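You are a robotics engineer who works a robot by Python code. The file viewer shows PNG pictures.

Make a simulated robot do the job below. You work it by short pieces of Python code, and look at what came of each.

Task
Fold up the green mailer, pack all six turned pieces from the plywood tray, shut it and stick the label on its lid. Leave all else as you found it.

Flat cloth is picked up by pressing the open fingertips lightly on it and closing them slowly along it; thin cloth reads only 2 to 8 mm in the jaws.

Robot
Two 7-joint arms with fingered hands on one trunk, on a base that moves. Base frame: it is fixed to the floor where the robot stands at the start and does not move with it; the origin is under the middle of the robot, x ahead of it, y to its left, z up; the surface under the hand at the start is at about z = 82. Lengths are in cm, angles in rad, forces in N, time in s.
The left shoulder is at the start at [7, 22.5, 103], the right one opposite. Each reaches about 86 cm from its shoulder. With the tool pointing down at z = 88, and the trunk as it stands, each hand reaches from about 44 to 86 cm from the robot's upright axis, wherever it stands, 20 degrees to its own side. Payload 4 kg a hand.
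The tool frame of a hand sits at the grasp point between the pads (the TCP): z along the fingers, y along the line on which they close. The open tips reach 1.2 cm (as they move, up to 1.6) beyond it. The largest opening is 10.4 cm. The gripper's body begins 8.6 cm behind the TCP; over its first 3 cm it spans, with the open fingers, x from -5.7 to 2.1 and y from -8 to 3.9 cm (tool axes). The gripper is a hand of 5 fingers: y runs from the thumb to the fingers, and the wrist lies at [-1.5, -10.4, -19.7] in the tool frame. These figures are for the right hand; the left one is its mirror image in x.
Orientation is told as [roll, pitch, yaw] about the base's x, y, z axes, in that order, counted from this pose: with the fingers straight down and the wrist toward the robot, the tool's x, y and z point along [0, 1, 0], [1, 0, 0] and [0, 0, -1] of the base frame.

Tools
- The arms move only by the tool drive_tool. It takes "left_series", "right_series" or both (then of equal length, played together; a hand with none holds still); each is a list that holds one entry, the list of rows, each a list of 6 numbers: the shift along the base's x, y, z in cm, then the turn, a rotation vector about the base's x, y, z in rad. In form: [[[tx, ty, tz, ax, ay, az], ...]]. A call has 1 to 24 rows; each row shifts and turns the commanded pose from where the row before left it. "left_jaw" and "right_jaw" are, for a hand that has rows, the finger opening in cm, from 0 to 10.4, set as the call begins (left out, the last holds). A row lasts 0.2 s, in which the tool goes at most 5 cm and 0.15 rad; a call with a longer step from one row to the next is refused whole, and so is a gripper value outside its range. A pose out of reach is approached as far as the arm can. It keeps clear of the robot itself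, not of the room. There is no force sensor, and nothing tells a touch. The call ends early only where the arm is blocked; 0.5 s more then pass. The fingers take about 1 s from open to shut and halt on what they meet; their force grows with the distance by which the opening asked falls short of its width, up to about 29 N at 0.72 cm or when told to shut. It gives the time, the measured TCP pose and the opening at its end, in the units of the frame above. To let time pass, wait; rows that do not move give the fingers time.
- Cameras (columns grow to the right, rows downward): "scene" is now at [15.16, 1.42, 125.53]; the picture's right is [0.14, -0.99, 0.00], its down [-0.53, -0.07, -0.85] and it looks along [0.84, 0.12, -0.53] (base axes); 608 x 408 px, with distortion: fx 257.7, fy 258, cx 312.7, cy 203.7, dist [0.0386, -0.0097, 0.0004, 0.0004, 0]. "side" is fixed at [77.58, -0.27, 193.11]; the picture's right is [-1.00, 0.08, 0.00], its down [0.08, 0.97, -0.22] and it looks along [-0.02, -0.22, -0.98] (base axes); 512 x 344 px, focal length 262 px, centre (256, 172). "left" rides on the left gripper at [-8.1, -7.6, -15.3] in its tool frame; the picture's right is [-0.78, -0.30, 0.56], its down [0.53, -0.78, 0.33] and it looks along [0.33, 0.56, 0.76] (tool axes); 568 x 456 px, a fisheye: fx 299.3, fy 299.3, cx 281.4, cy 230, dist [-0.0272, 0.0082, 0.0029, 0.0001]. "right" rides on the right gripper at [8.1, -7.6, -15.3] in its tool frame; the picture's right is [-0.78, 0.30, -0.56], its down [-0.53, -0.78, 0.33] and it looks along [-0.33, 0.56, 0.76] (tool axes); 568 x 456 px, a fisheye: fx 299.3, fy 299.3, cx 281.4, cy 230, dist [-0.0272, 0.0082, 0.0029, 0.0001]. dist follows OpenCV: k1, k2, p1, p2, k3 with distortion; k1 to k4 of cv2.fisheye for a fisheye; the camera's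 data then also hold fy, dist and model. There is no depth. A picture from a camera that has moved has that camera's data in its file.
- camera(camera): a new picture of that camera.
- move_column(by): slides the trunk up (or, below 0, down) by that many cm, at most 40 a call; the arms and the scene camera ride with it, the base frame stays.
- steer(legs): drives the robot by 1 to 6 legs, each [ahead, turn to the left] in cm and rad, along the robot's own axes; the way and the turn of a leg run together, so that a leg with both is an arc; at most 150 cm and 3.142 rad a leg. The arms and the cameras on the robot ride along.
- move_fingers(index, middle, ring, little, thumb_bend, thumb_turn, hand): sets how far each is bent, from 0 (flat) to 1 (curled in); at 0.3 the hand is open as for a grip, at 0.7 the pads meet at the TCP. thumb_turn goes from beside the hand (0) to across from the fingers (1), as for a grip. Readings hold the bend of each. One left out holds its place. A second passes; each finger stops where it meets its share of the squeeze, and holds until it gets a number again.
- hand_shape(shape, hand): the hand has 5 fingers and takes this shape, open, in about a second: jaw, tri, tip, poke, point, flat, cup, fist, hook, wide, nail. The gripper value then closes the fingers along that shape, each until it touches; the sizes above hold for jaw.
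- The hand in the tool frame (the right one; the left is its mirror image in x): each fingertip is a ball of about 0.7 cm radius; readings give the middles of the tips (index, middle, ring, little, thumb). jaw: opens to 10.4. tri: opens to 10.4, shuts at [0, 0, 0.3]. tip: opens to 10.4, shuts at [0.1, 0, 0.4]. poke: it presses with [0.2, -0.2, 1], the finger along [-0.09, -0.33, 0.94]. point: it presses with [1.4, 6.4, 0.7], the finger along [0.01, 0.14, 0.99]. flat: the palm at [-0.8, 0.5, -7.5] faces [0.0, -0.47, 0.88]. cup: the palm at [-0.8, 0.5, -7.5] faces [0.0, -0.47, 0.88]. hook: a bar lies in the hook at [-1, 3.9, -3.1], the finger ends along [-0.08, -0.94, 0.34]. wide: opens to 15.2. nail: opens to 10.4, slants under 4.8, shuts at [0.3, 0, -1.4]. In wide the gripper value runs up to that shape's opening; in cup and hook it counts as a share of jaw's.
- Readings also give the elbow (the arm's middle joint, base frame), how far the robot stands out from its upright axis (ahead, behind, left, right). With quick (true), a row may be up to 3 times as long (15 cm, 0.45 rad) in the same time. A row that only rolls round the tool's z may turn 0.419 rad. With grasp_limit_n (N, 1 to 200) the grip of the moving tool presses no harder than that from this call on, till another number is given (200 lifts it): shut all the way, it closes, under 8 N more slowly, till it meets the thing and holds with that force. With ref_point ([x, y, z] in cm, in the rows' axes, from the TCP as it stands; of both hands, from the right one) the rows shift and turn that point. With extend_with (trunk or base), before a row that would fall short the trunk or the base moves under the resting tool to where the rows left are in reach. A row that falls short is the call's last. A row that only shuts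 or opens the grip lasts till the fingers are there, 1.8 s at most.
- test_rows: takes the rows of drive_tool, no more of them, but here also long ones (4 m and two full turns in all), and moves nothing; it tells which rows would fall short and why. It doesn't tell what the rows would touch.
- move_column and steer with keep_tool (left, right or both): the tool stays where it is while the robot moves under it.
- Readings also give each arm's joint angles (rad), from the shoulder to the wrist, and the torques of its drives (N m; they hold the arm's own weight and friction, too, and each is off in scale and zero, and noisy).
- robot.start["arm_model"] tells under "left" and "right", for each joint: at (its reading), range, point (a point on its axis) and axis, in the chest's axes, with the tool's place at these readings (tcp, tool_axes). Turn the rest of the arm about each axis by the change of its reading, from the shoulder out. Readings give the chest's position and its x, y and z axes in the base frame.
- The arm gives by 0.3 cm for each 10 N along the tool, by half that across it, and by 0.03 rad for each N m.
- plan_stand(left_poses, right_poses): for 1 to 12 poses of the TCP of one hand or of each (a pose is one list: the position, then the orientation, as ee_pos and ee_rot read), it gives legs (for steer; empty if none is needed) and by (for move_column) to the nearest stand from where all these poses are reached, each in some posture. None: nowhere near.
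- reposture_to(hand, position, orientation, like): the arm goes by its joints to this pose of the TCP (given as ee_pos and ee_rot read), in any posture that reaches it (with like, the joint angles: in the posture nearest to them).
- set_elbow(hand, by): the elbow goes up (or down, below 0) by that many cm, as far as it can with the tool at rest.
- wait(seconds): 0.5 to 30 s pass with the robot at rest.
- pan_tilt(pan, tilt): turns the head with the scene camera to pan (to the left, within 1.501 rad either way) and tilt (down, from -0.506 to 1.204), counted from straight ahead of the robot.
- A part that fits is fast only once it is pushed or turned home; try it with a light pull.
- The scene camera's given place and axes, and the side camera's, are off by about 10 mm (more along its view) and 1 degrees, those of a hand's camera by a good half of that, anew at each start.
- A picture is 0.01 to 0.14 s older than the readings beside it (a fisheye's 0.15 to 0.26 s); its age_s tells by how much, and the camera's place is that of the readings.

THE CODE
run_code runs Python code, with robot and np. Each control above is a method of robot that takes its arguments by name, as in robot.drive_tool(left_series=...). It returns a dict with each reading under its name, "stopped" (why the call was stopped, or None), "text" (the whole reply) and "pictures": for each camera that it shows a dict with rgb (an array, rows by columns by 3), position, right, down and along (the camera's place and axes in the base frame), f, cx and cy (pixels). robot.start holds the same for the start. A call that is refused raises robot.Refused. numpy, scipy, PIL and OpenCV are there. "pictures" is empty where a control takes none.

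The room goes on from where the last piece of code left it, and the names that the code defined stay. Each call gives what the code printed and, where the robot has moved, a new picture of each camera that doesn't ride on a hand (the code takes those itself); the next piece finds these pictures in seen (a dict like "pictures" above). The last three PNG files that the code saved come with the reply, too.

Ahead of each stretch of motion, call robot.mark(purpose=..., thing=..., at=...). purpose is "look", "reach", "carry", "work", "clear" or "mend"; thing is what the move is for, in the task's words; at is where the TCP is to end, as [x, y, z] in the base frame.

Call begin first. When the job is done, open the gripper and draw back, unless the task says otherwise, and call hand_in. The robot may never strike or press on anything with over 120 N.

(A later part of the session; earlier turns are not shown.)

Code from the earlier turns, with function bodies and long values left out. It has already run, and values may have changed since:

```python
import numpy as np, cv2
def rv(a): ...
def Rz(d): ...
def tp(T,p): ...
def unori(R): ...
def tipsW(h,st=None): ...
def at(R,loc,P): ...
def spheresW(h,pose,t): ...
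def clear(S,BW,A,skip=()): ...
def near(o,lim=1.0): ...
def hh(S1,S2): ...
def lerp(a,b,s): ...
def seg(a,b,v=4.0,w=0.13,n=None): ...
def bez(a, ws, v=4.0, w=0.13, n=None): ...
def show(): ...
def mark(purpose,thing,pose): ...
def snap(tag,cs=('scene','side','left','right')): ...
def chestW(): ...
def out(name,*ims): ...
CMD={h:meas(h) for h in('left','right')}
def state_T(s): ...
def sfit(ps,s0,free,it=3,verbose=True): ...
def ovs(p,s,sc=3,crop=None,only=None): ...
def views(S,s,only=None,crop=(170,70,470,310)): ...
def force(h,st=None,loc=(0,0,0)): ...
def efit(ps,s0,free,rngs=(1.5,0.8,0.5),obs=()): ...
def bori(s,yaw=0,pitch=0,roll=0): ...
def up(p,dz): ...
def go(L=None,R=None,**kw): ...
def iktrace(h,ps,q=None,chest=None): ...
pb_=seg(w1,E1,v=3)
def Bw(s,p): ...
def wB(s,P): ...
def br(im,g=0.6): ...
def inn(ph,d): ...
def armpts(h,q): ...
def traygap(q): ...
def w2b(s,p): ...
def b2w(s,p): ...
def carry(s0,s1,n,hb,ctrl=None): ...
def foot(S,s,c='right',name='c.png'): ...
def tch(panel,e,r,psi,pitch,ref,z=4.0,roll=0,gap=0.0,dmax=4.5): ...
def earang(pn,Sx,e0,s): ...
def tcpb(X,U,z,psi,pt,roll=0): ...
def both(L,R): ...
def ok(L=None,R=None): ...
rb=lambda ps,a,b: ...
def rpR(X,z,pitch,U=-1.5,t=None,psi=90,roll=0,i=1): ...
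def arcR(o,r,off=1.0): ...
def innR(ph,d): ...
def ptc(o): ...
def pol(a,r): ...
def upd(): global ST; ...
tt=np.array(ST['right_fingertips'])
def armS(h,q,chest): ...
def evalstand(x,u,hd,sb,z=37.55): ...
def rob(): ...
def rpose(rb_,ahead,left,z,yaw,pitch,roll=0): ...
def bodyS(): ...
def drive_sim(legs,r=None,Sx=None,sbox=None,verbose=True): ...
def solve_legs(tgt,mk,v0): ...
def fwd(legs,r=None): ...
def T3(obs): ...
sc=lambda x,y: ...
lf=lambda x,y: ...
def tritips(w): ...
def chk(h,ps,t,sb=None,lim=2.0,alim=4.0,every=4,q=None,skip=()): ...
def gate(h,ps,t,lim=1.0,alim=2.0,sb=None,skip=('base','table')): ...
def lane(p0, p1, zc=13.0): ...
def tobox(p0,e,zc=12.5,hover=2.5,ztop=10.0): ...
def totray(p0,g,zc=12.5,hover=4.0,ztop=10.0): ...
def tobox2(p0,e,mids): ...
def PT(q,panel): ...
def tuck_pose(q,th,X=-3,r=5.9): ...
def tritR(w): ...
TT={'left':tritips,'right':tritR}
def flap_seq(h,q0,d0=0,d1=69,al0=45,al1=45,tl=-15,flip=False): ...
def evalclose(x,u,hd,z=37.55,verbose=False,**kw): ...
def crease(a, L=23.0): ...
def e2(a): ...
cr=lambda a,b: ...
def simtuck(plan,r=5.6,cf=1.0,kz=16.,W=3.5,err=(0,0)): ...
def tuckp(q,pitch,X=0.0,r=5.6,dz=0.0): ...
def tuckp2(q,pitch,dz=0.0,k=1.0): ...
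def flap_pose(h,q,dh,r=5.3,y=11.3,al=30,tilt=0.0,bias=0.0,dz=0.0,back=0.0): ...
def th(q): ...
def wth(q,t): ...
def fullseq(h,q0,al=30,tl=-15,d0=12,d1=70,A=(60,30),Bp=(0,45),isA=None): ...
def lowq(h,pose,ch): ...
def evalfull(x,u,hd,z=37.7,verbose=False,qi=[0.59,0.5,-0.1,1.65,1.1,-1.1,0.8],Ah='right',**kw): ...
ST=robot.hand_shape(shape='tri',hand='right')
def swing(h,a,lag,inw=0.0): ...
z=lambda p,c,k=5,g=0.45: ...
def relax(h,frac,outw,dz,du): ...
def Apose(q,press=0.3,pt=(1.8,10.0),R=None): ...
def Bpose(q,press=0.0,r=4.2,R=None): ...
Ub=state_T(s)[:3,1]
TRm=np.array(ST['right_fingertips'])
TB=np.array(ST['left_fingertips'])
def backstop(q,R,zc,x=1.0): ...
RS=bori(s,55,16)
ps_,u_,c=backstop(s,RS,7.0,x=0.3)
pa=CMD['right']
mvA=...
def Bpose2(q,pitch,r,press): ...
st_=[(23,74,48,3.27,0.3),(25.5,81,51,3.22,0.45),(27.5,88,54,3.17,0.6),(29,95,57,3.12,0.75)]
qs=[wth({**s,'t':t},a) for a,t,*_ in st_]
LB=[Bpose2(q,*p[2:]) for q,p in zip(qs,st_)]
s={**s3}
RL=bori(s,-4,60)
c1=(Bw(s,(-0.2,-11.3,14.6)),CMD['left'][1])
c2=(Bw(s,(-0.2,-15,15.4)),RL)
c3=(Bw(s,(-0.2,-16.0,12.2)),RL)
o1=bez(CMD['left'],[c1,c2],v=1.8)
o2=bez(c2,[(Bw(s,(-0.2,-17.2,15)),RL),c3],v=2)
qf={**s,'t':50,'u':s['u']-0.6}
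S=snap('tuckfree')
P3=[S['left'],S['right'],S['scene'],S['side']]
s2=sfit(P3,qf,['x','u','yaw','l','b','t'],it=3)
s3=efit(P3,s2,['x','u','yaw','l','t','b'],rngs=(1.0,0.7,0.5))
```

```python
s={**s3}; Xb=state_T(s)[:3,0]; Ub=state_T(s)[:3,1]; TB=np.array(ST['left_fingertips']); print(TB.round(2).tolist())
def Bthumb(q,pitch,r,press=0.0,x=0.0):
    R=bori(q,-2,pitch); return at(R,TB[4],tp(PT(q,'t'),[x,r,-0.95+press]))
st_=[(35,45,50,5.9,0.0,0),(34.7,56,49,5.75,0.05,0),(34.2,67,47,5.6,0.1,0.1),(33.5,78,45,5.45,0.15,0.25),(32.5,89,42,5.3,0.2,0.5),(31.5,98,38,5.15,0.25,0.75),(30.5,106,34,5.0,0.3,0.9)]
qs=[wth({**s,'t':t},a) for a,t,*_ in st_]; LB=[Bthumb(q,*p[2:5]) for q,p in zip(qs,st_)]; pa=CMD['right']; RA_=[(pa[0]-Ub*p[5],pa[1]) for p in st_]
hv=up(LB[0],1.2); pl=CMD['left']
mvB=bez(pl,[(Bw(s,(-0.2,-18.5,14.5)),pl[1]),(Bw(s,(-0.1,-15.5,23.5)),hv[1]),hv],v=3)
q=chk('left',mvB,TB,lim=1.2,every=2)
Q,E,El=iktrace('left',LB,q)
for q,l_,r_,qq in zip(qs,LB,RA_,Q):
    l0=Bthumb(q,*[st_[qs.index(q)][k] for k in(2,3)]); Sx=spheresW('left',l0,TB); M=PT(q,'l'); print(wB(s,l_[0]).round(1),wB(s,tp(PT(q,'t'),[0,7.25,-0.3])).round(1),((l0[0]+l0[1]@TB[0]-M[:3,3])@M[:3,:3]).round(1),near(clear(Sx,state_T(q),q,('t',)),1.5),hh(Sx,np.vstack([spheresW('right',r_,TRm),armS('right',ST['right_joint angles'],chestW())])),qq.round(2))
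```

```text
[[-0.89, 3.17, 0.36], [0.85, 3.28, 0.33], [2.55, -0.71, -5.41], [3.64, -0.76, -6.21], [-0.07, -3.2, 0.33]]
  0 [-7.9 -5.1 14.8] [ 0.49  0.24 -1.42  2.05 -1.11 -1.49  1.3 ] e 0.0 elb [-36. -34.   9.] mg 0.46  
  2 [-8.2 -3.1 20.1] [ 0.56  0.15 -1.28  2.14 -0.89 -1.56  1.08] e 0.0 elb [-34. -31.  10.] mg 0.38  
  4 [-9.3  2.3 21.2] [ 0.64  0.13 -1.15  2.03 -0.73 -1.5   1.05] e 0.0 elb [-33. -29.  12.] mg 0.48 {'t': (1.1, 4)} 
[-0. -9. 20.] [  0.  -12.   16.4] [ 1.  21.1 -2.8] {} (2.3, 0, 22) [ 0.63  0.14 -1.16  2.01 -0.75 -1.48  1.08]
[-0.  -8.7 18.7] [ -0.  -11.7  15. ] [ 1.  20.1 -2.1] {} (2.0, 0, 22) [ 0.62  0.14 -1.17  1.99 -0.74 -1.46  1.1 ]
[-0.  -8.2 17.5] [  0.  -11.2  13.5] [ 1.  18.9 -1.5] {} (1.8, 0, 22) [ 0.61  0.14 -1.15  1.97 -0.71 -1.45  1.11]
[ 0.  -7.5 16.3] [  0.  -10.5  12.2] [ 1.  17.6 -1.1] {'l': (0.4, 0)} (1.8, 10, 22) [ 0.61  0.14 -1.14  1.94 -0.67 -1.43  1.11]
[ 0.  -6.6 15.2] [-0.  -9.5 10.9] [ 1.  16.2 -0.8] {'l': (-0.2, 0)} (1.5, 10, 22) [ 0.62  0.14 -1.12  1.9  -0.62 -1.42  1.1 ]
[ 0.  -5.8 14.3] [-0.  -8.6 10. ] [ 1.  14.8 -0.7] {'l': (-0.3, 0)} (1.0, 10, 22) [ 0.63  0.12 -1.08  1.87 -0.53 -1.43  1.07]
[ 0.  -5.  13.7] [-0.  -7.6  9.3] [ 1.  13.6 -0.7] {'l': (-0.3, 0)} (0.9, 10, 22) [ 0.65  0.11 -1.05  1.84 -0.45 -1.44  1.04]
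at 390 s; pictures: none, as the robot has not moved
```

```python
def Bthumb(q,pitch,r,press=0.0,x=0.0):
    R=bori(q,-2,pitch,-12); return at(R,TB[4],tp(PT(q,'t'),[x,r,-0.95+press]))
st_=[(35,45,51,5.9,0.0,0),(34.7,56,50,5.75,0.05,0),(34.2,67,49,5.6,0.1,0.1),(33.5,78,48,5.45,0.15,0.25),(32.5,89,46,5.3,0.2,0.5),(31.5,98,42,5.15,0.25,0.75),(30.5,106,37.5,5.0,0.3,0.9)]
qs=[wth({**s,'t':t},a) for a,t,*_ in st_]; LB=[Bthumb(q,*p[2:5]) for q,p in zip(qs,st_)]
TRm=np.array(ST['right_fingertips']); pa0=CMD['right']; piv=pa0[0]+pa0[1]@(TRm[4]+[0,-0.4,-0.9]); Rr=Rz(7); pa=(piv+Rr@(pa0[0]-piv)-Ub*0.15,Rr@pa0[1]); RA_=[(pa[0]-Ub*p[5],pa[1]) for p in st_]
hv=up(LB[0],1.2); mvB=bez(pl,[(Bw(s,(-0.2,-18.5,14.5)),pl[1]),(Bw(s,(-0.1,-15.5,23.5)),hv[1]),hv],v=3); mvA=seg(pa0,pa,n=len(mvB))
q=chk('left',mvB,TB,lim=1.0,every=9); qa=chk('right',mvA,TRm,lim=-1,every=9)
Q,E,El=iktrace('left',LB,q); mins=[]
for q,l_,r_,qq,p in zip(qs,LB,RA_,Q,st_):
    l0=Bthumb(q,p[2],p[3]); Sx=spheresW('left',l0,TB); M=PT(q,'l'); d=hh(Sx,np.vstack([spheresW('right',r_,TRm),armS('right',qa,chestW())])); mins.append(d[0])
    print(((l0[0]+TB[:2]@l0[1].T-M[:3,3])@M[:3,:3]).round(1).tolist(),near(clear(Sx,state_T(q),q,('t',)),1.5),d,qq.round(2))
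assert min(mins)>2.5
mark('work','tuck flap of the mailer lid',LB[-1])
go(mvB+LB,mvA+RA_); print(force('right'),force('left'))
S=snap('tuckin3'); P3=[S['left'],S['right'],S['scene'],S['side']]
s2=sfit(P3,{**qs[-1],'t':100},['x','u','yaw','l','b','t'],it=3); s3=efit(P3,s2,['x','u','yaw','l','t','b'],rngs=(1.0,0.7,0.5)); print(th(s2),th(s3))
for h,k in(('left','t'),('left','l'),('right','b')): M=PT(s3,k); print(h,k,((tipsW(h)-M[:3,3])@M[:3,:3]).round(2)[[0,1,4]].tolist())
print(wB(s3,tp(PT(s3,'t'),[0,7.25,-0.3])).round(2))
views({k:dict(v,rgb=br(v['rgb'],0.6)) for k,v in S.items()},s3,only=('l','t','b','f'),crop=(200,60,470,330))
```

```text
0 [-7.9 -5.1 14.8] [ 0.48  0.24 -1.42  2.05 -1.12 -1.49  1.33] e 0.0 elb [-36. -34.   9.] mg 0.46  
  4 [-9.8  2.2 21.1] [ 0.6   0.17 -1.13  2.06 -0.75 -1.45  1.26] e 0.0 elb [-34. -30.  11.] mg 0.45  
  0 [-13.5  21.9   7.5] [ 1.27  0.26 -1.37  0.72 -1.15  0.71  2.22] e 0.0 elb [18. -8. 29.] mg 0.67  
  4 [-13.5  21.7   7.5] [ 1.27  0.21 -1.31  0.6  -1.09  0.83  2.04] e 0.0 elb [16. -8. 29.] mg 0.56  
[[-0.1, 21.3, -2.9], [-1.8, 21.0, -2.8]] {} (4.8, 0, 22) [ 0.59  0.18 -1.14  2.04 -0.77 -1.43  1.29]
[[-0.1, 20.3, -2.2], [-1.8, 20.0, -2.0]] {} (4.5, 0, 22) [ 0.58  0.18 -1.14  2.02 -0.76 -1.41  1.31]
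[[-0.0, 19.2, -1.6], [-1.8, 18.9, -1.4]] {} (4.3, 0, 22) [ 0.57  0.19 -1.14  1.99 -0.75 -1.39  1.33]
[[-0.0, 18.0, -1.2], [-1.7, 17.7, -1.1]] {'l': (0.4, 1)} (4.3, 0, 22) [ 0.57  0.2  -1.14  1.96 -0.74 -1.36  1.35]
[[0.0, 16.6, -1.0], [-1.7, 16.4, -0.9]] {'l': (-0.1, 1)} (4.4, 10, 22) [ 0.57  0.2  -1.12  1.94 -0.69 -1.34  1.35]
[[0.1, 15.3, -0.9], [-1.6, 15.0, -0.8]] {'l': (-0.2, 1)} (4.2, 10, 22) [ 0.59  0.19 -1.09  1.91 -0.59 -1.33  1.32]
[[0.2, 14.0, -0.9], [-1.5, 13.8, -0.7]] {'l': (-0.3, 1)} (4.1, 10, 22) [ 0.62  0.19 -1.06  1.89 -0.48 -1.33  1.28]
left p [-10.52   5.94  13.87] ypr [  9.5  37.1 -12.3] err [-0.04 -0.15  0.11] [-0.3 -0.4 -0.2] w 5.15 q [0.62, 0.194, -1.056, 1.901, -0.466, -1.339, 1.278] elb [-36. -29.  12.]
right p [-13.25  21.12   7.66] ypr [73.3 16.1 -0.2] err [0.05 0.34 0.16] [ 0.2  0.  -0.1] w 0.31 q [1.262, 0.25, -1.328, 0.679, -1.11, 0.801, 2.087] elb [17. -9. 29.]
[-1.8  7.2  0.7] [ 0.7 -6.5  1.7]
sfit 6958 -> 4908 {'x': -10.94, 'u': 11.24, 'yaw': 10.85, 'l': 60.37, 'b': 90.73, 't': 108.22}
efit n [86, 40, 151, 164] rms 1.72 {'x': (-10.92, 0.0), 'u': (10.86, 0.0), 'yaw': (11.25, 0.1), 'l': (63.39, 0.3), 't': (95.9, 0.7), 'b': (87.57, 0.3)}
28.9001903544423 29.03637156178349
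left t [[0.04, -1.17, 3.44], [-1.67, -0.96, 3.67], [-0.12, 4.61, 0.06]]
left l [[0.04, 13.54, -1.52], [-1.67, 13.3, -1.33], [-0.12, 16.32, 4.58]]
right b [[-1.52, 7.65, -1.39], [-0.76, 7.64, -2.9], [0.45, 7.18, -1.43]]
[-0.   -8.93  9.37]
at 394 s; pictures: scene, side, a.png, b.png
```

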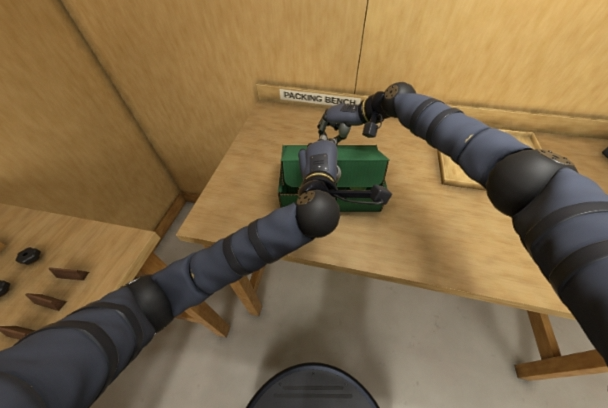

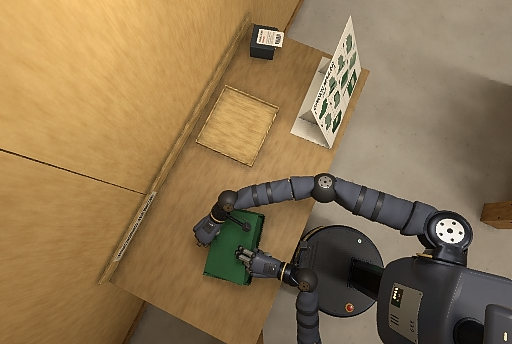

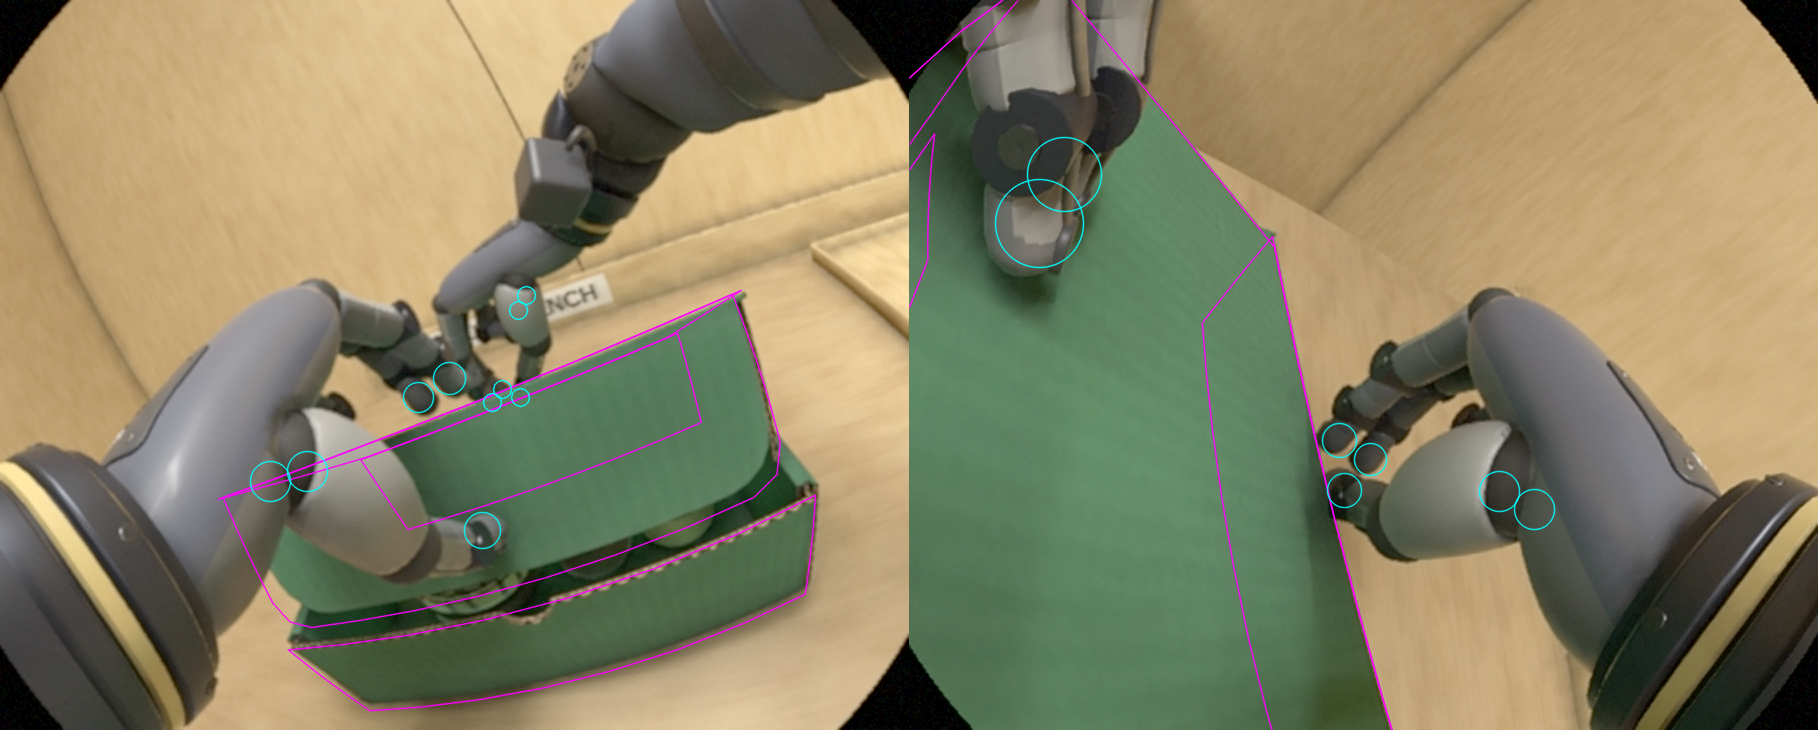

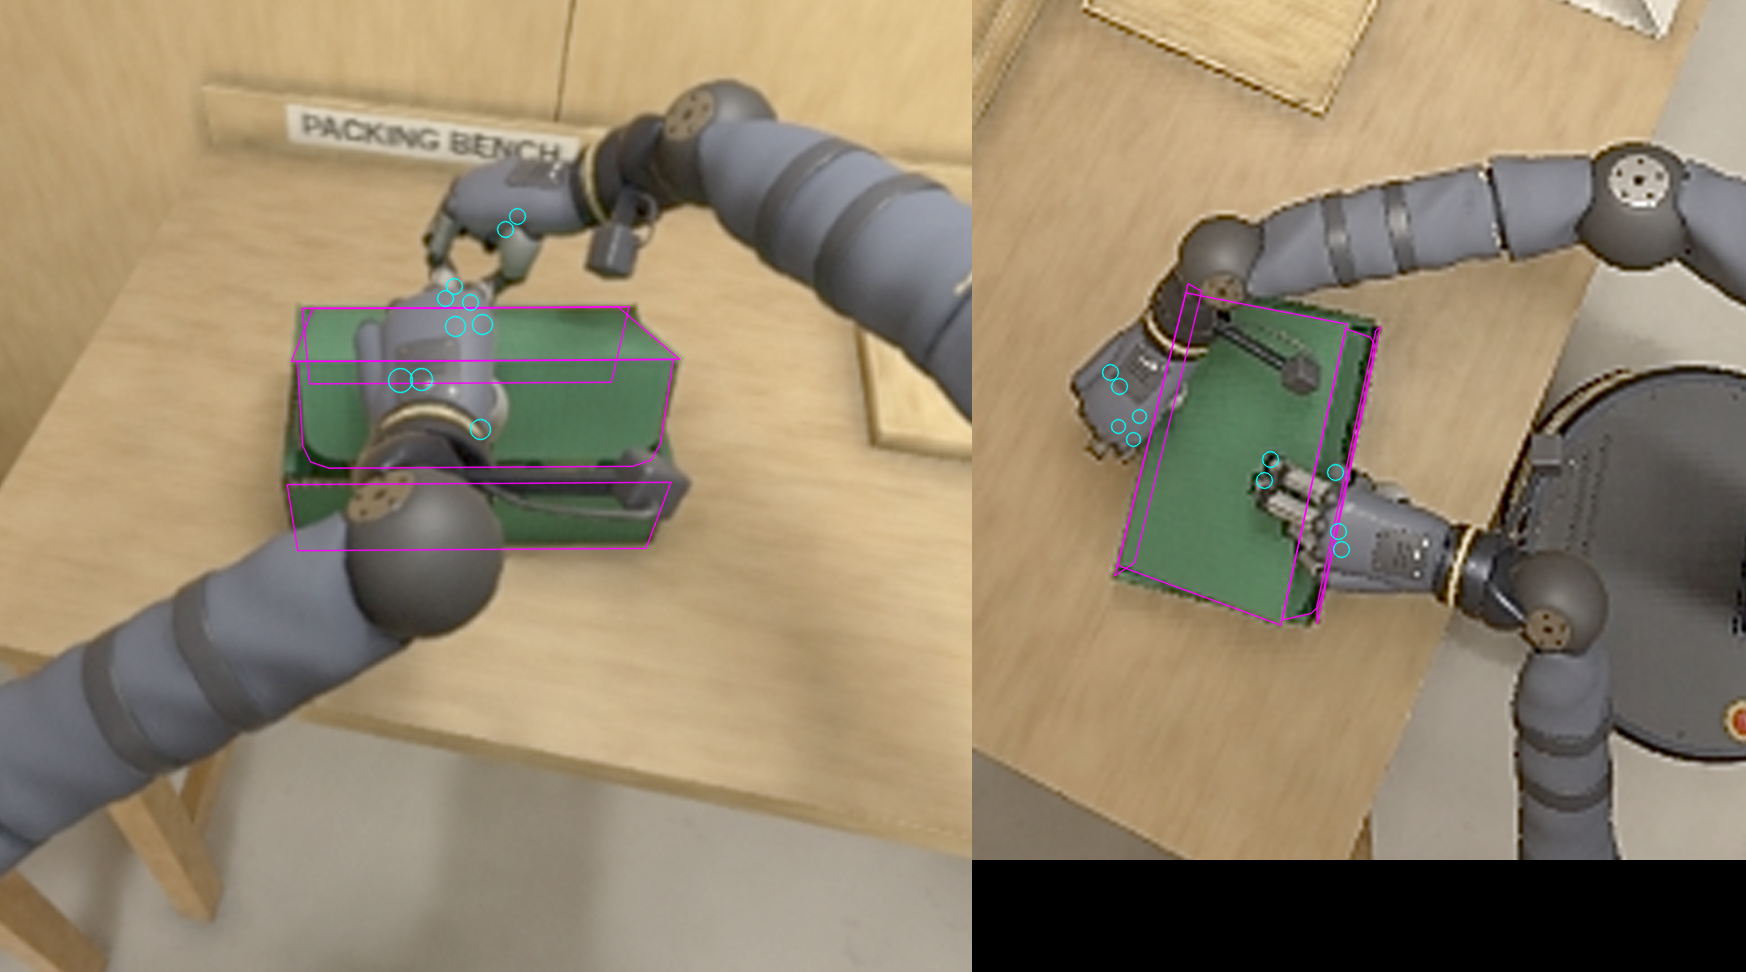

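```python
pL=S['left']; u16=lambda a,b:((a+.5)/1.6-.5,(b+.5)/1.6-.5)
tl_=((-9,7.25,-0.3),(9,7.25,-0.3))
obs=[(pL,'t',tl_,u16(*p)) for p in[(345,610),(560,555),(690,509)]]*4
s4=efit(P3,{**s2,'t':107},['x','u','yaw','l','t','b'],rngs=(0.7,0.5),obs=obs); print(th(s4))
for q in(s2,s4):
    print(wB(q,tp(PT(q,'t'),[0,7.25,-0.3])).round(2),wB(q,tp(PT(q,'l'),[0,0,0])).round(2),[((tipsW('left')[i]-PT(q,k)[:3,3])@PT(q,k)[:3,:3]).round(2).tolist() for i,k in((4,'t'),(1,'l'))])
    q2=wth(q,23.5); print('  at 23.5',wB(q2,tp(PT(q2,'t'),[0,7.25,-0.3])).round(2))
out('a.png',ovs(dict(pL,rgb=br(pL['rgb'],0.6)),s4,4.5,(160,160,530,456),('l','t','f','sR','sL')))
```

```text
efit n [89, 40, 157, 157] rms 1.82 {'x': (-10.92, 0.0), 'u': (10.91, 0.0), 'yaw': (11.32, 0.1), 'l': (62.98, 0.3), 't': (107.98, 0.5), 'b': (87.96, 0.3)}
29.061966618920692
[-0.   -7.89  8.82] [0.   8.5  7.75] [[-0.12, 4.48, -0.88], [-1.71, 13.26, -1.38]]
  at 23.5 [-0.   -7.92  7.28]
[-0.   -7.54  8.87] [0.   8.88 7.75] [[-0.15, 4.53, -0.91], [-1.69, 13.3, -1.33]]
  at 23.5 [-0.   -7.57  7.28]
at 394 s; pictures: a.png
```

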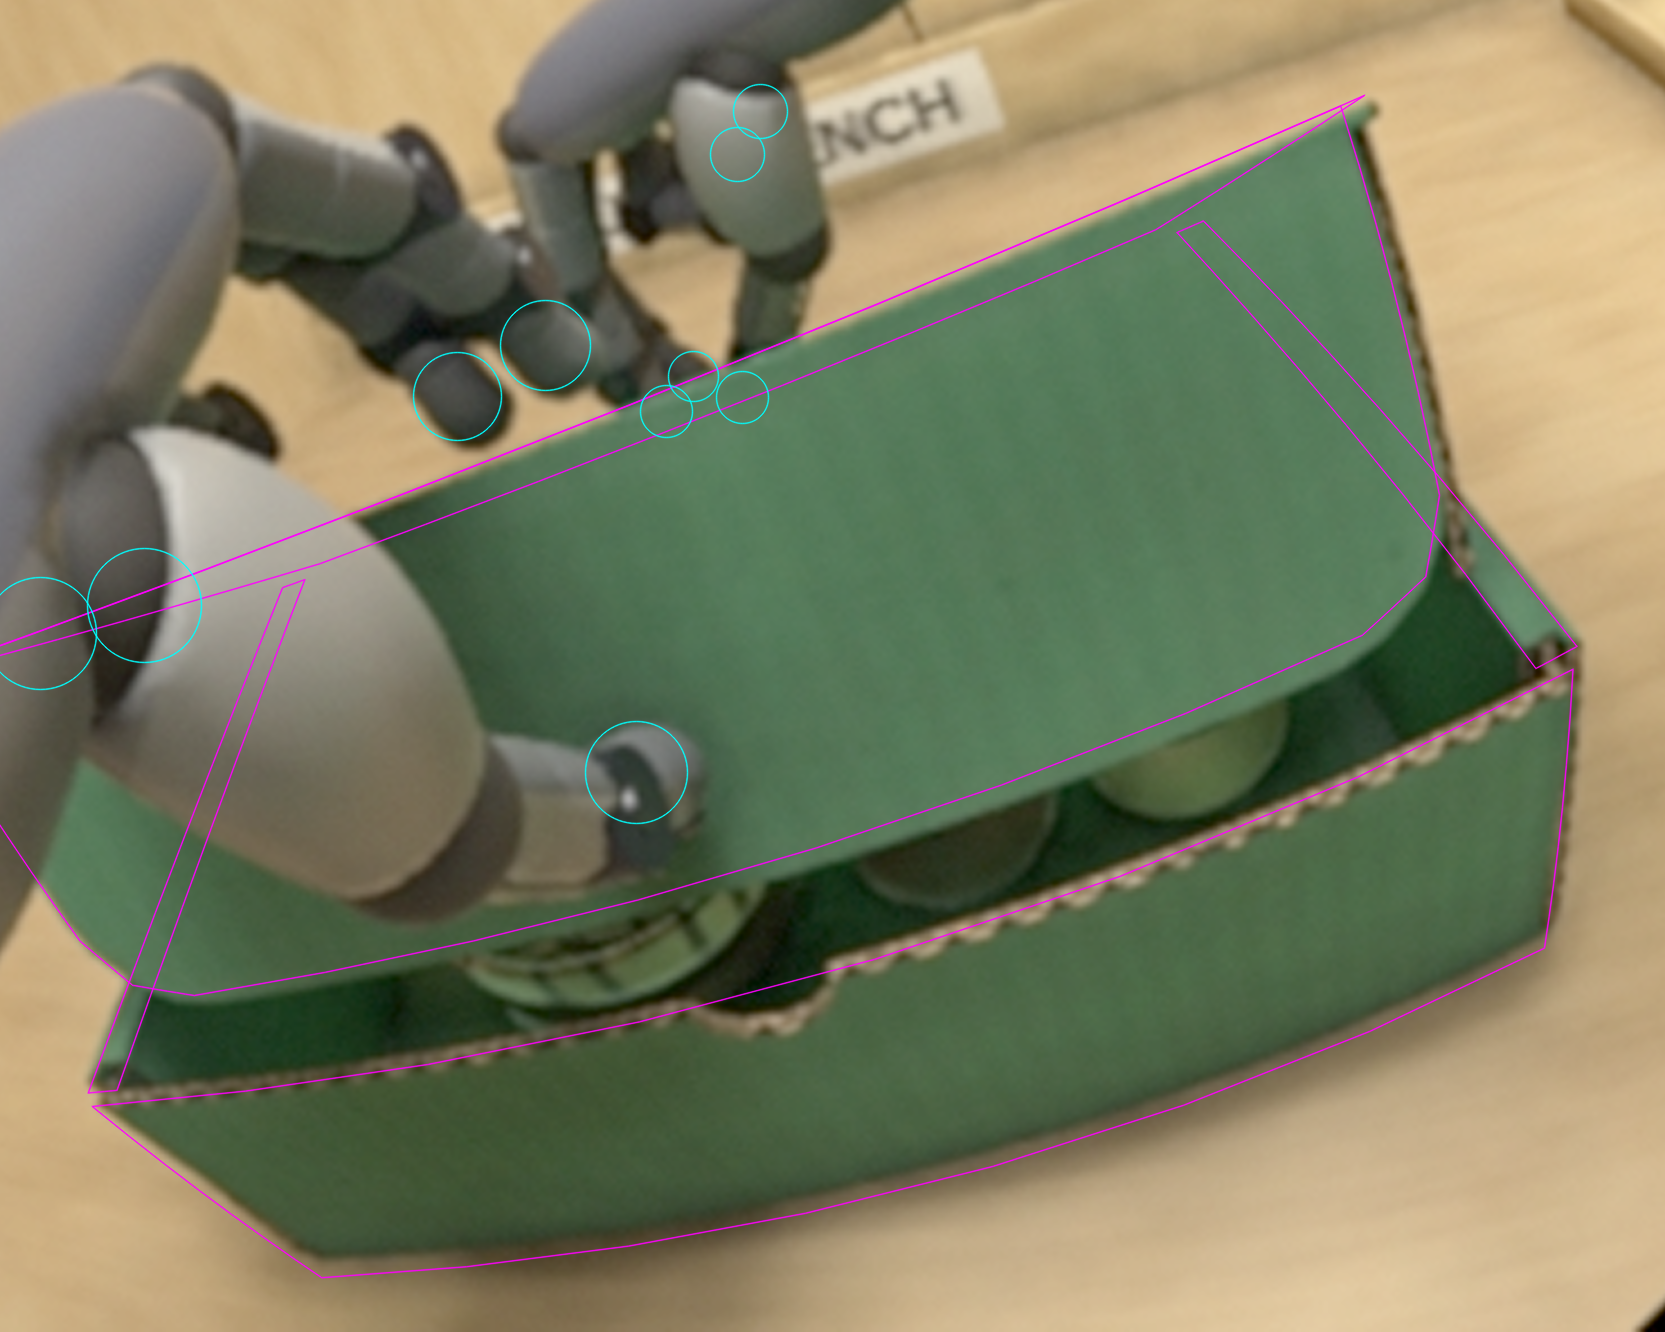

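```python
s={**s4}; HP=tp(PT(s,'l'),[0,0,0]); Xb=state_T(s)[:3,0]; Ub=state_T(s)[:3,1]; TB=np.array(ST['left_fingertips']); p0,R0=CMD['left']; G=p0+R0@TB[4]; th0=th(s)
def lowerB(a,lag,outw=0.0):
    R=rv(Xb*np.radians(a-lag))@R0; return (HP+rv(Xb*np.radians(a))@(G-HP)-R@TB[4]-Ub*outw,R)
LB=[lowerB(2.5,2.5),lowerB(5,4.5),lowerB(7.5,5.5,0.05),lowerB(9.8,6,0.15)]
q=wth(s,th0-9.8); print(near(clear(spheresW('left',LB[-1],TB),state_T(q),q),1.5),wB(s,LB[-1][0]+LB[-1][1]@TB[4]).round(2))
mark('work','lid of the mailer',LB[-1])
go(LB,None); print(force('right'),force('left'))
S=snap('tuckin4'); P3=[S['left'],S['right'],S['scene'],S['side']]
s2=sfit(P3,q,['x','u','yaw','l','b'],it=3); print(th(s2))
for h,k in(('left','t'),('left','l')): M=PT(s2,k); print(h,k,((tipsW(h)-M[:3,3])@M[:3,:3]).round(2)[[0,1,4]].tolist())
print(wB(s2,tp(PT(s2,'t'),[0,7.25,-0.3])).round(2))
out('a.png',ovs(dict(S['left'],rgb=br(S['left']['rgb'],0.6)),s2,4,(160,160,530,456),('l','f')))
```

```text
{'l': (-0.7, 13), 't': (-0.5, 13), 'f': (0.5, 4)} [-0.09 -8.01  8.69]
left p [-10.32   5.01  11.28] ypr [127.5  10.5 -47.9] err [ 0.02 -0.38  0.18] [ 25.5 -43.5  96.5] w 4.99 q [0.564, 0.216, -1.119, 1.866, -0.62, -1.281, 1.375] elb [-36. -31.  11.]
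right p [-13.36  21.15   7.79] ypr [174.1  34.1 -27.9] err [-0.06  0.37  0.29] [ 15.2  34.7 102. ] w 0.52 q [1.262, 0.248, -1.328, 0.677, -1.11, 0.801, 2.084] elb [17. -9. 29.]
[-2.5  9.1  0.5] [  0.2 -10.    3.1]
sfit 4539 -> 4117 {'x': -10.8, 'u': 11.15, 'yaw': 10.69, 'l': 69.22, 'b': 90.64}
20.147930226966423
left t [[-3.7, 1.46, 0.19], [-3.25, 2.76, -0.88], [1.87, 2.79, 3.34]]
left l [[-3.7, 16.22, 1.33], [-3.25, 16.84, 2.89], [1.87, 12.81, 1.63]]
[ 0.   -7.88  6.32]
at 395 s; pictures: scene, side, a.png
```

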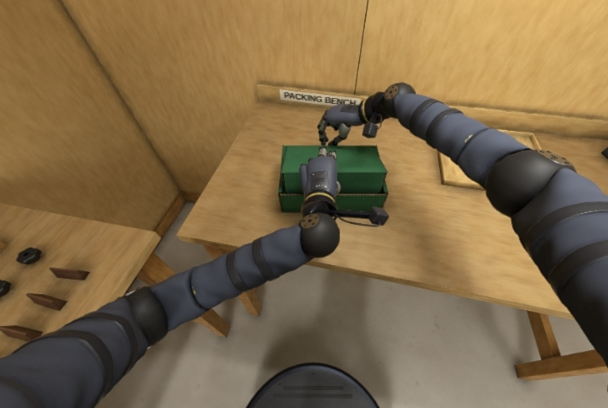

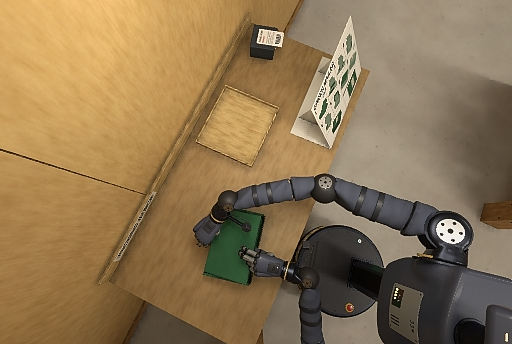

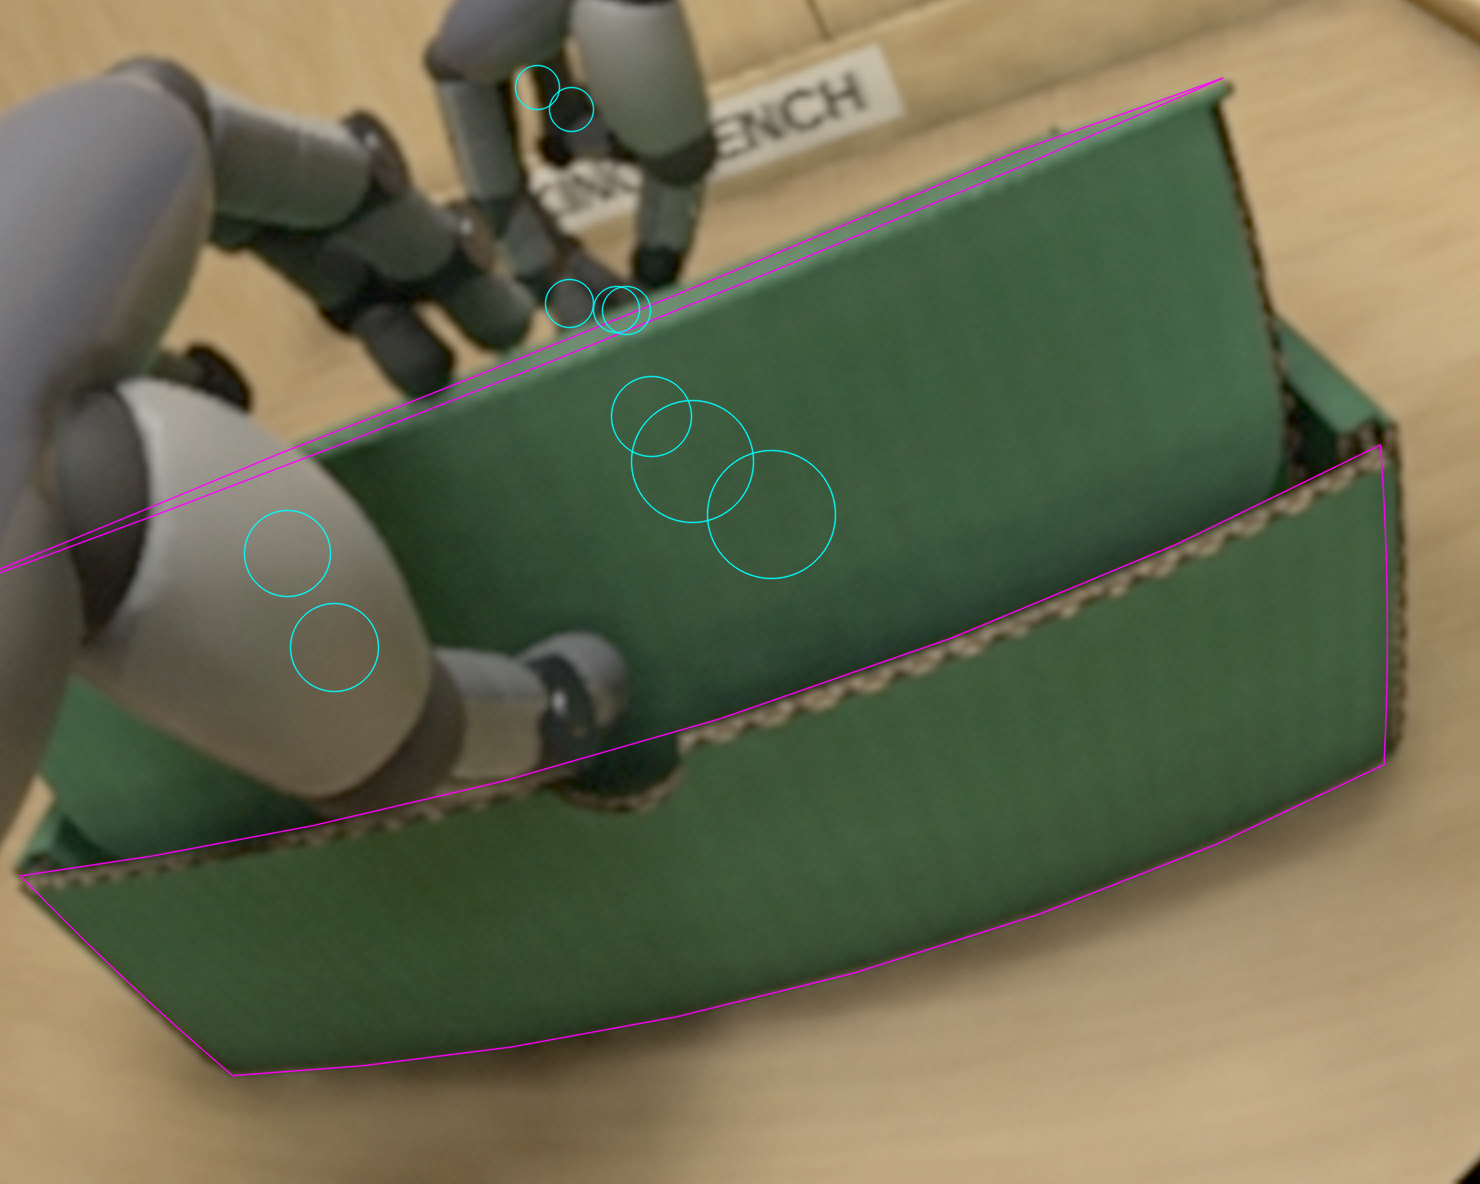

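```python
src=open('util.py').read(); l_=[l for l in src.split('\n') if l.startswith('R0')]; print(l_); exec(l_[0]); show()
s=dict(s2); Xb=state_T(s)[:3,0]; Ub=state_T(s)[:3,1]; TB=np.array(ST['left_fingertips']); M=PT(s,'l'); fl=((tipsW('left')[:2]-M[:3,3])@M[:3,:3]); print(fl.round(2))
ptB=fl[1].copy(); yb,pb_,rb_=unori(state_T(s)[:3,:3].T@CMD['left'][1]); print(yb,pb_,rb_)
def Blid(q,pitch,roll,press,dy=0.0):
    R=bori(q,yb,pitch,roll); return at(R,TB[1],tp(PT(q,'l'),[ptB[0],ptB[1]+dy,-0.95+press]))
print(wB(s,CMD['left'][0]).round(2),wB(s,Blid(s,pb_,rb_,0.1)[0]).round(2))
st_=[(20,34,-11,0.15,0.1),(19.3,27,-9,0.2,0.2),(18,21,-7,0.25,0.3),(15.5,17,-5,0.3,0.4),(12,16,-3,0.35,0.45),(8,16,-1,0.4,0.5),(4,16,0,0.4,0.55),(1,16,0,0.45,0.6),(-1,16,0,0.5,0.6)]
tt=lambda a: 101 if a>15 else 90+a*0.75
qs=[wth({**s,'t':tt(p[0])},p[0]) for p in st_]; LB=[Blid(q,*p[1:]) for q,p in zip(qs,st_)]
pa=CMD['right']; RA_=[(pa[0]+Ub*min(1.0,0.35*(i+1)),pa[1]) for i in range(len(LB))]
Q,E,El=iktrace('left',LB)
for q,l_,r_,qq,p in zip(qs,LB,RA_,Q,st_):
    l0=Blid(q,p[1],p[2],0,p[4]); Sx=spheresW('left',l0,TB); d=hh(Sx,np.vstack([spheresW('right',r_,TRm),armS('right',ST['right_joint angles'],chestW())]))
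    print(wB(s,l0[0]+l0[1]@TB[4]).round(1),near(clear(Sx,state_T(q),q,('l',)),1.5),d,qq.round(2))
```

```text
[]
Traceback (most recent call last):
  File "code220", line 2, in <module>
    src=open('util.py').read(); l_=[l for l in src.split('\n') if l.startswith('R0')]; print(l_); exec(l_[0]); show()
                                                                                                       ~~^^^
IndexError: list index out of range
at 395 s; pictures: none, as the robot has not moved
```

```python
R0=np.array([[0,1,0],[1,0,0],[0,0,-1.]]).T; show()
s=dict(s2); Xb=state_T(s)[:3,0]; Ub=state_T(s)[:3,1]; TB=np.array(ST['left_fingertips']); M=PT(s,'l'); fl=((tipsW('left')[:2]-M[:3,3])@M[:3,:3]); print(fl.round(2))
ptB=fl[1].copy(); yb,pb_,rb_=unori(state_T(s)[:3,:3].T@CMD['left'][1]); print(yb,pb_,rb_)
def Blid(q,pitch,roll,press,dy=0.0):
    R=bori(q,yb,pitch,roll); return at(R,TB[1],tp(PT(q,'l'),[ptB[0],ptB[1]+dy,-0.95+press]))
print(wB(s,CMD['left'][0]).round(2),wB(s,Blid(s,pb_,rb_,0.1)[0]).round(2))
st_=[(20,34,-11,0.15,0.1),(19.3,27,-9,0.2,0.2),(18,21,-7,0.25,0.3),(15.5,17,-5,0.3,0.4),(12,16,-3,0.35,0.45),(8,16,-1,0.4,0.5),(4,16,0,0.4,0.55),(1,16,0,0.45,0.6),(-1,16,0,0.5,0.6)]
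tt=lambda a: 101 if a>15 else 90+a*0.75
qs=[wth({**s,'t':tt(p[0])},p[0]) for p in st_]; LB=[Blid(q,*p[1:]) for q,p in zip(qs,st_)]
pa=CMD['right']; RA_=[(pa[0]+Ub*min(1.0,0.35*(i+1)),pa[1]) for i in range(len(LB))]
Q,E,El=iktrace('left',LB)
for q,l_,r_,qq,p in zip(qs,LB,RA_,Q,st_):
    l0=Blid(q,p[1],p[2],0,p[4]); Sx=spheresW('left',l0,TB); d=hh(Sx,np.vstack([spheresW('right',r_,TRm),armS('right',ST['right_joint angles'],chestW())]))
    print(wB(s,l0[0]+l0[1]@TB[4]).round(1),near(clear(Sx,state_T(q),q,('l',)),1.5),d,qq.round(2))
```

```text
left p [-10.32   5.01  11.28] ypr [  9.2  41.  -11.5] err [ 0.02 -0.38  0.18] [-0.4  0.3  0.3] w 4.99 q [0.564, 0.216, -1.119, 1.866, -0.62, -1.281, 1.375] elb [-36. -31.  11.]
right p [-13.36  21.15   7.79] ypr [73.2 16.2 -0.3] err [-0.06  0.37  0.29] [ 0.4  0.1 -0.1] w 0.52 q [1.262, 0.248, -1.328, 0.677, -1.11, 0.801, 2.084] elb [17. -9. 29.]
[[-0.09 13.17 -1.01]
 [-1.81 12.98 -0.8 ]]
-1.8714569896661544 41.38131230108372 -11.860618903567216
[-0.62 -5.74 11.1 ] [-0.67 -6.1  11.31]
[-0.5 -9.   9.7] {'t': (0.0, 4), 'f': (1.1, 4)} (5.1, 10, 22) [ 0.6   0.21 -1.07  1.9  -0.43 -1.34  1.26]
[-0.7 -9.5 10.2] {'t': (0.7, 4)} (5.0, 10, 22) [ 0.64  0.19 -1.03  1.91 -0.27 -1.42  1.16]
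[ -0.9 -10.   10.5] {'t': (1.2, 4)} (4.8, 10, 22) [ 0.68  0.17 -1.    1.9  -0.14 -1.5   1.08]
[ -1.  -10.5  10.4] {} (4.8, 10, 22) [ 0.7   0.15 -0.99  1.88 -0.08 -1.56  1.04]
[ -1.1 -10.8   9.7] {} (4.8, 20, 22) [ 0.7   0.14 -1.    1.86 -0.08 -1.58  1.02]
[ -1.2 -11.1   8.8] {} (5.0, 20, 22) [ 0.7   0.14 -1.03  1.85 -0.1  -1.58  1.02]
[ -1.2 -11.3   7.8] {} (5.3, 20, 22) [ 0.69  0.14 -1.05  1.84 -0.12 -1.58  1.03]
[ -1.2 -11.4   7.1] {} (5.6, 20, 22) [ 0.68  0.15 -1.05  1.83 -0.13 -1.56  1.04]
[ -1.2 -11.4   6.6] {} (5.9, 20, 22) [ 0.67  0.15 -1.06  1.82 -0.14 -1.55  1.04]
at 395 s; pictures: none, as the robot has not moved
```

```python
mark('work','lid of the mailer',LB[-1])
go(LB,RA_); print(force('right'),force('left'))
S=snap('shut'); P3=[S['left'],S['right'],S['scene'],S['side']]
s2=sfit(P3,{**qs[-1],'t':90},['x','u','yaw','l','b'],it=3); print(th(s2))
M=PT(s2,'l'); print(((tipsW('left')-M[:3,3])@M[:3,:3]).round(2)[[0,1,4]].tolist(),tipsW('left')[:2].round(2))
out('a.png',cv2.resize(br(S['left']['rgb']),None,fx=1.7,fy=1.7),cv2.resize(br(S['right']['rgb']),None,fx=1.7,fy=1.7))
out('b.png',z(S['scene'],(250,110,430,240),6,0.6),z(S['side'],(190,190,290,310),7,0.6))
```

```text
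left p [-10.33   2.72   7.71] ypr [ 8.8 16.4  0. ] err [-0.02 -0.03  0.33] [0.4 0.1 0. ] w 4.91 q [0.67, 0.148, -1.058, 1.836, -0.145, -1.559, 1.038] elb [-34. -28.  13.]
right p [-13.56  21.64   7.64] ypr [73.2 15.9 -0.1] err [-0.08 -0.12  0.14] [ 0.1 -0.1 -0.1] w 0.51 q [1.269, 0.197, -1.309, 0.576, -1.091, 0.834, 2.032] elb [16. -9. 29.]
[-0.3  1.  -0.3] [-0.   0.1  7.1]
sfit 4336 -> 3471 {'x': -10.81, 'u': 10.86, 'yaw': 10.36, 'l': 91.66, 'b': 90.55}
-2.216867913506448
[[-0.01, 13.48, -1.03], [-1.8, 13.57, -1.08], [-1.15, 19.64, 0.47]] [[ -9.93   5.96   8.26]
 [-11.66   5.54   8.3 ]]
at 397 s; pictures: scene, side, a.png, b.png
```

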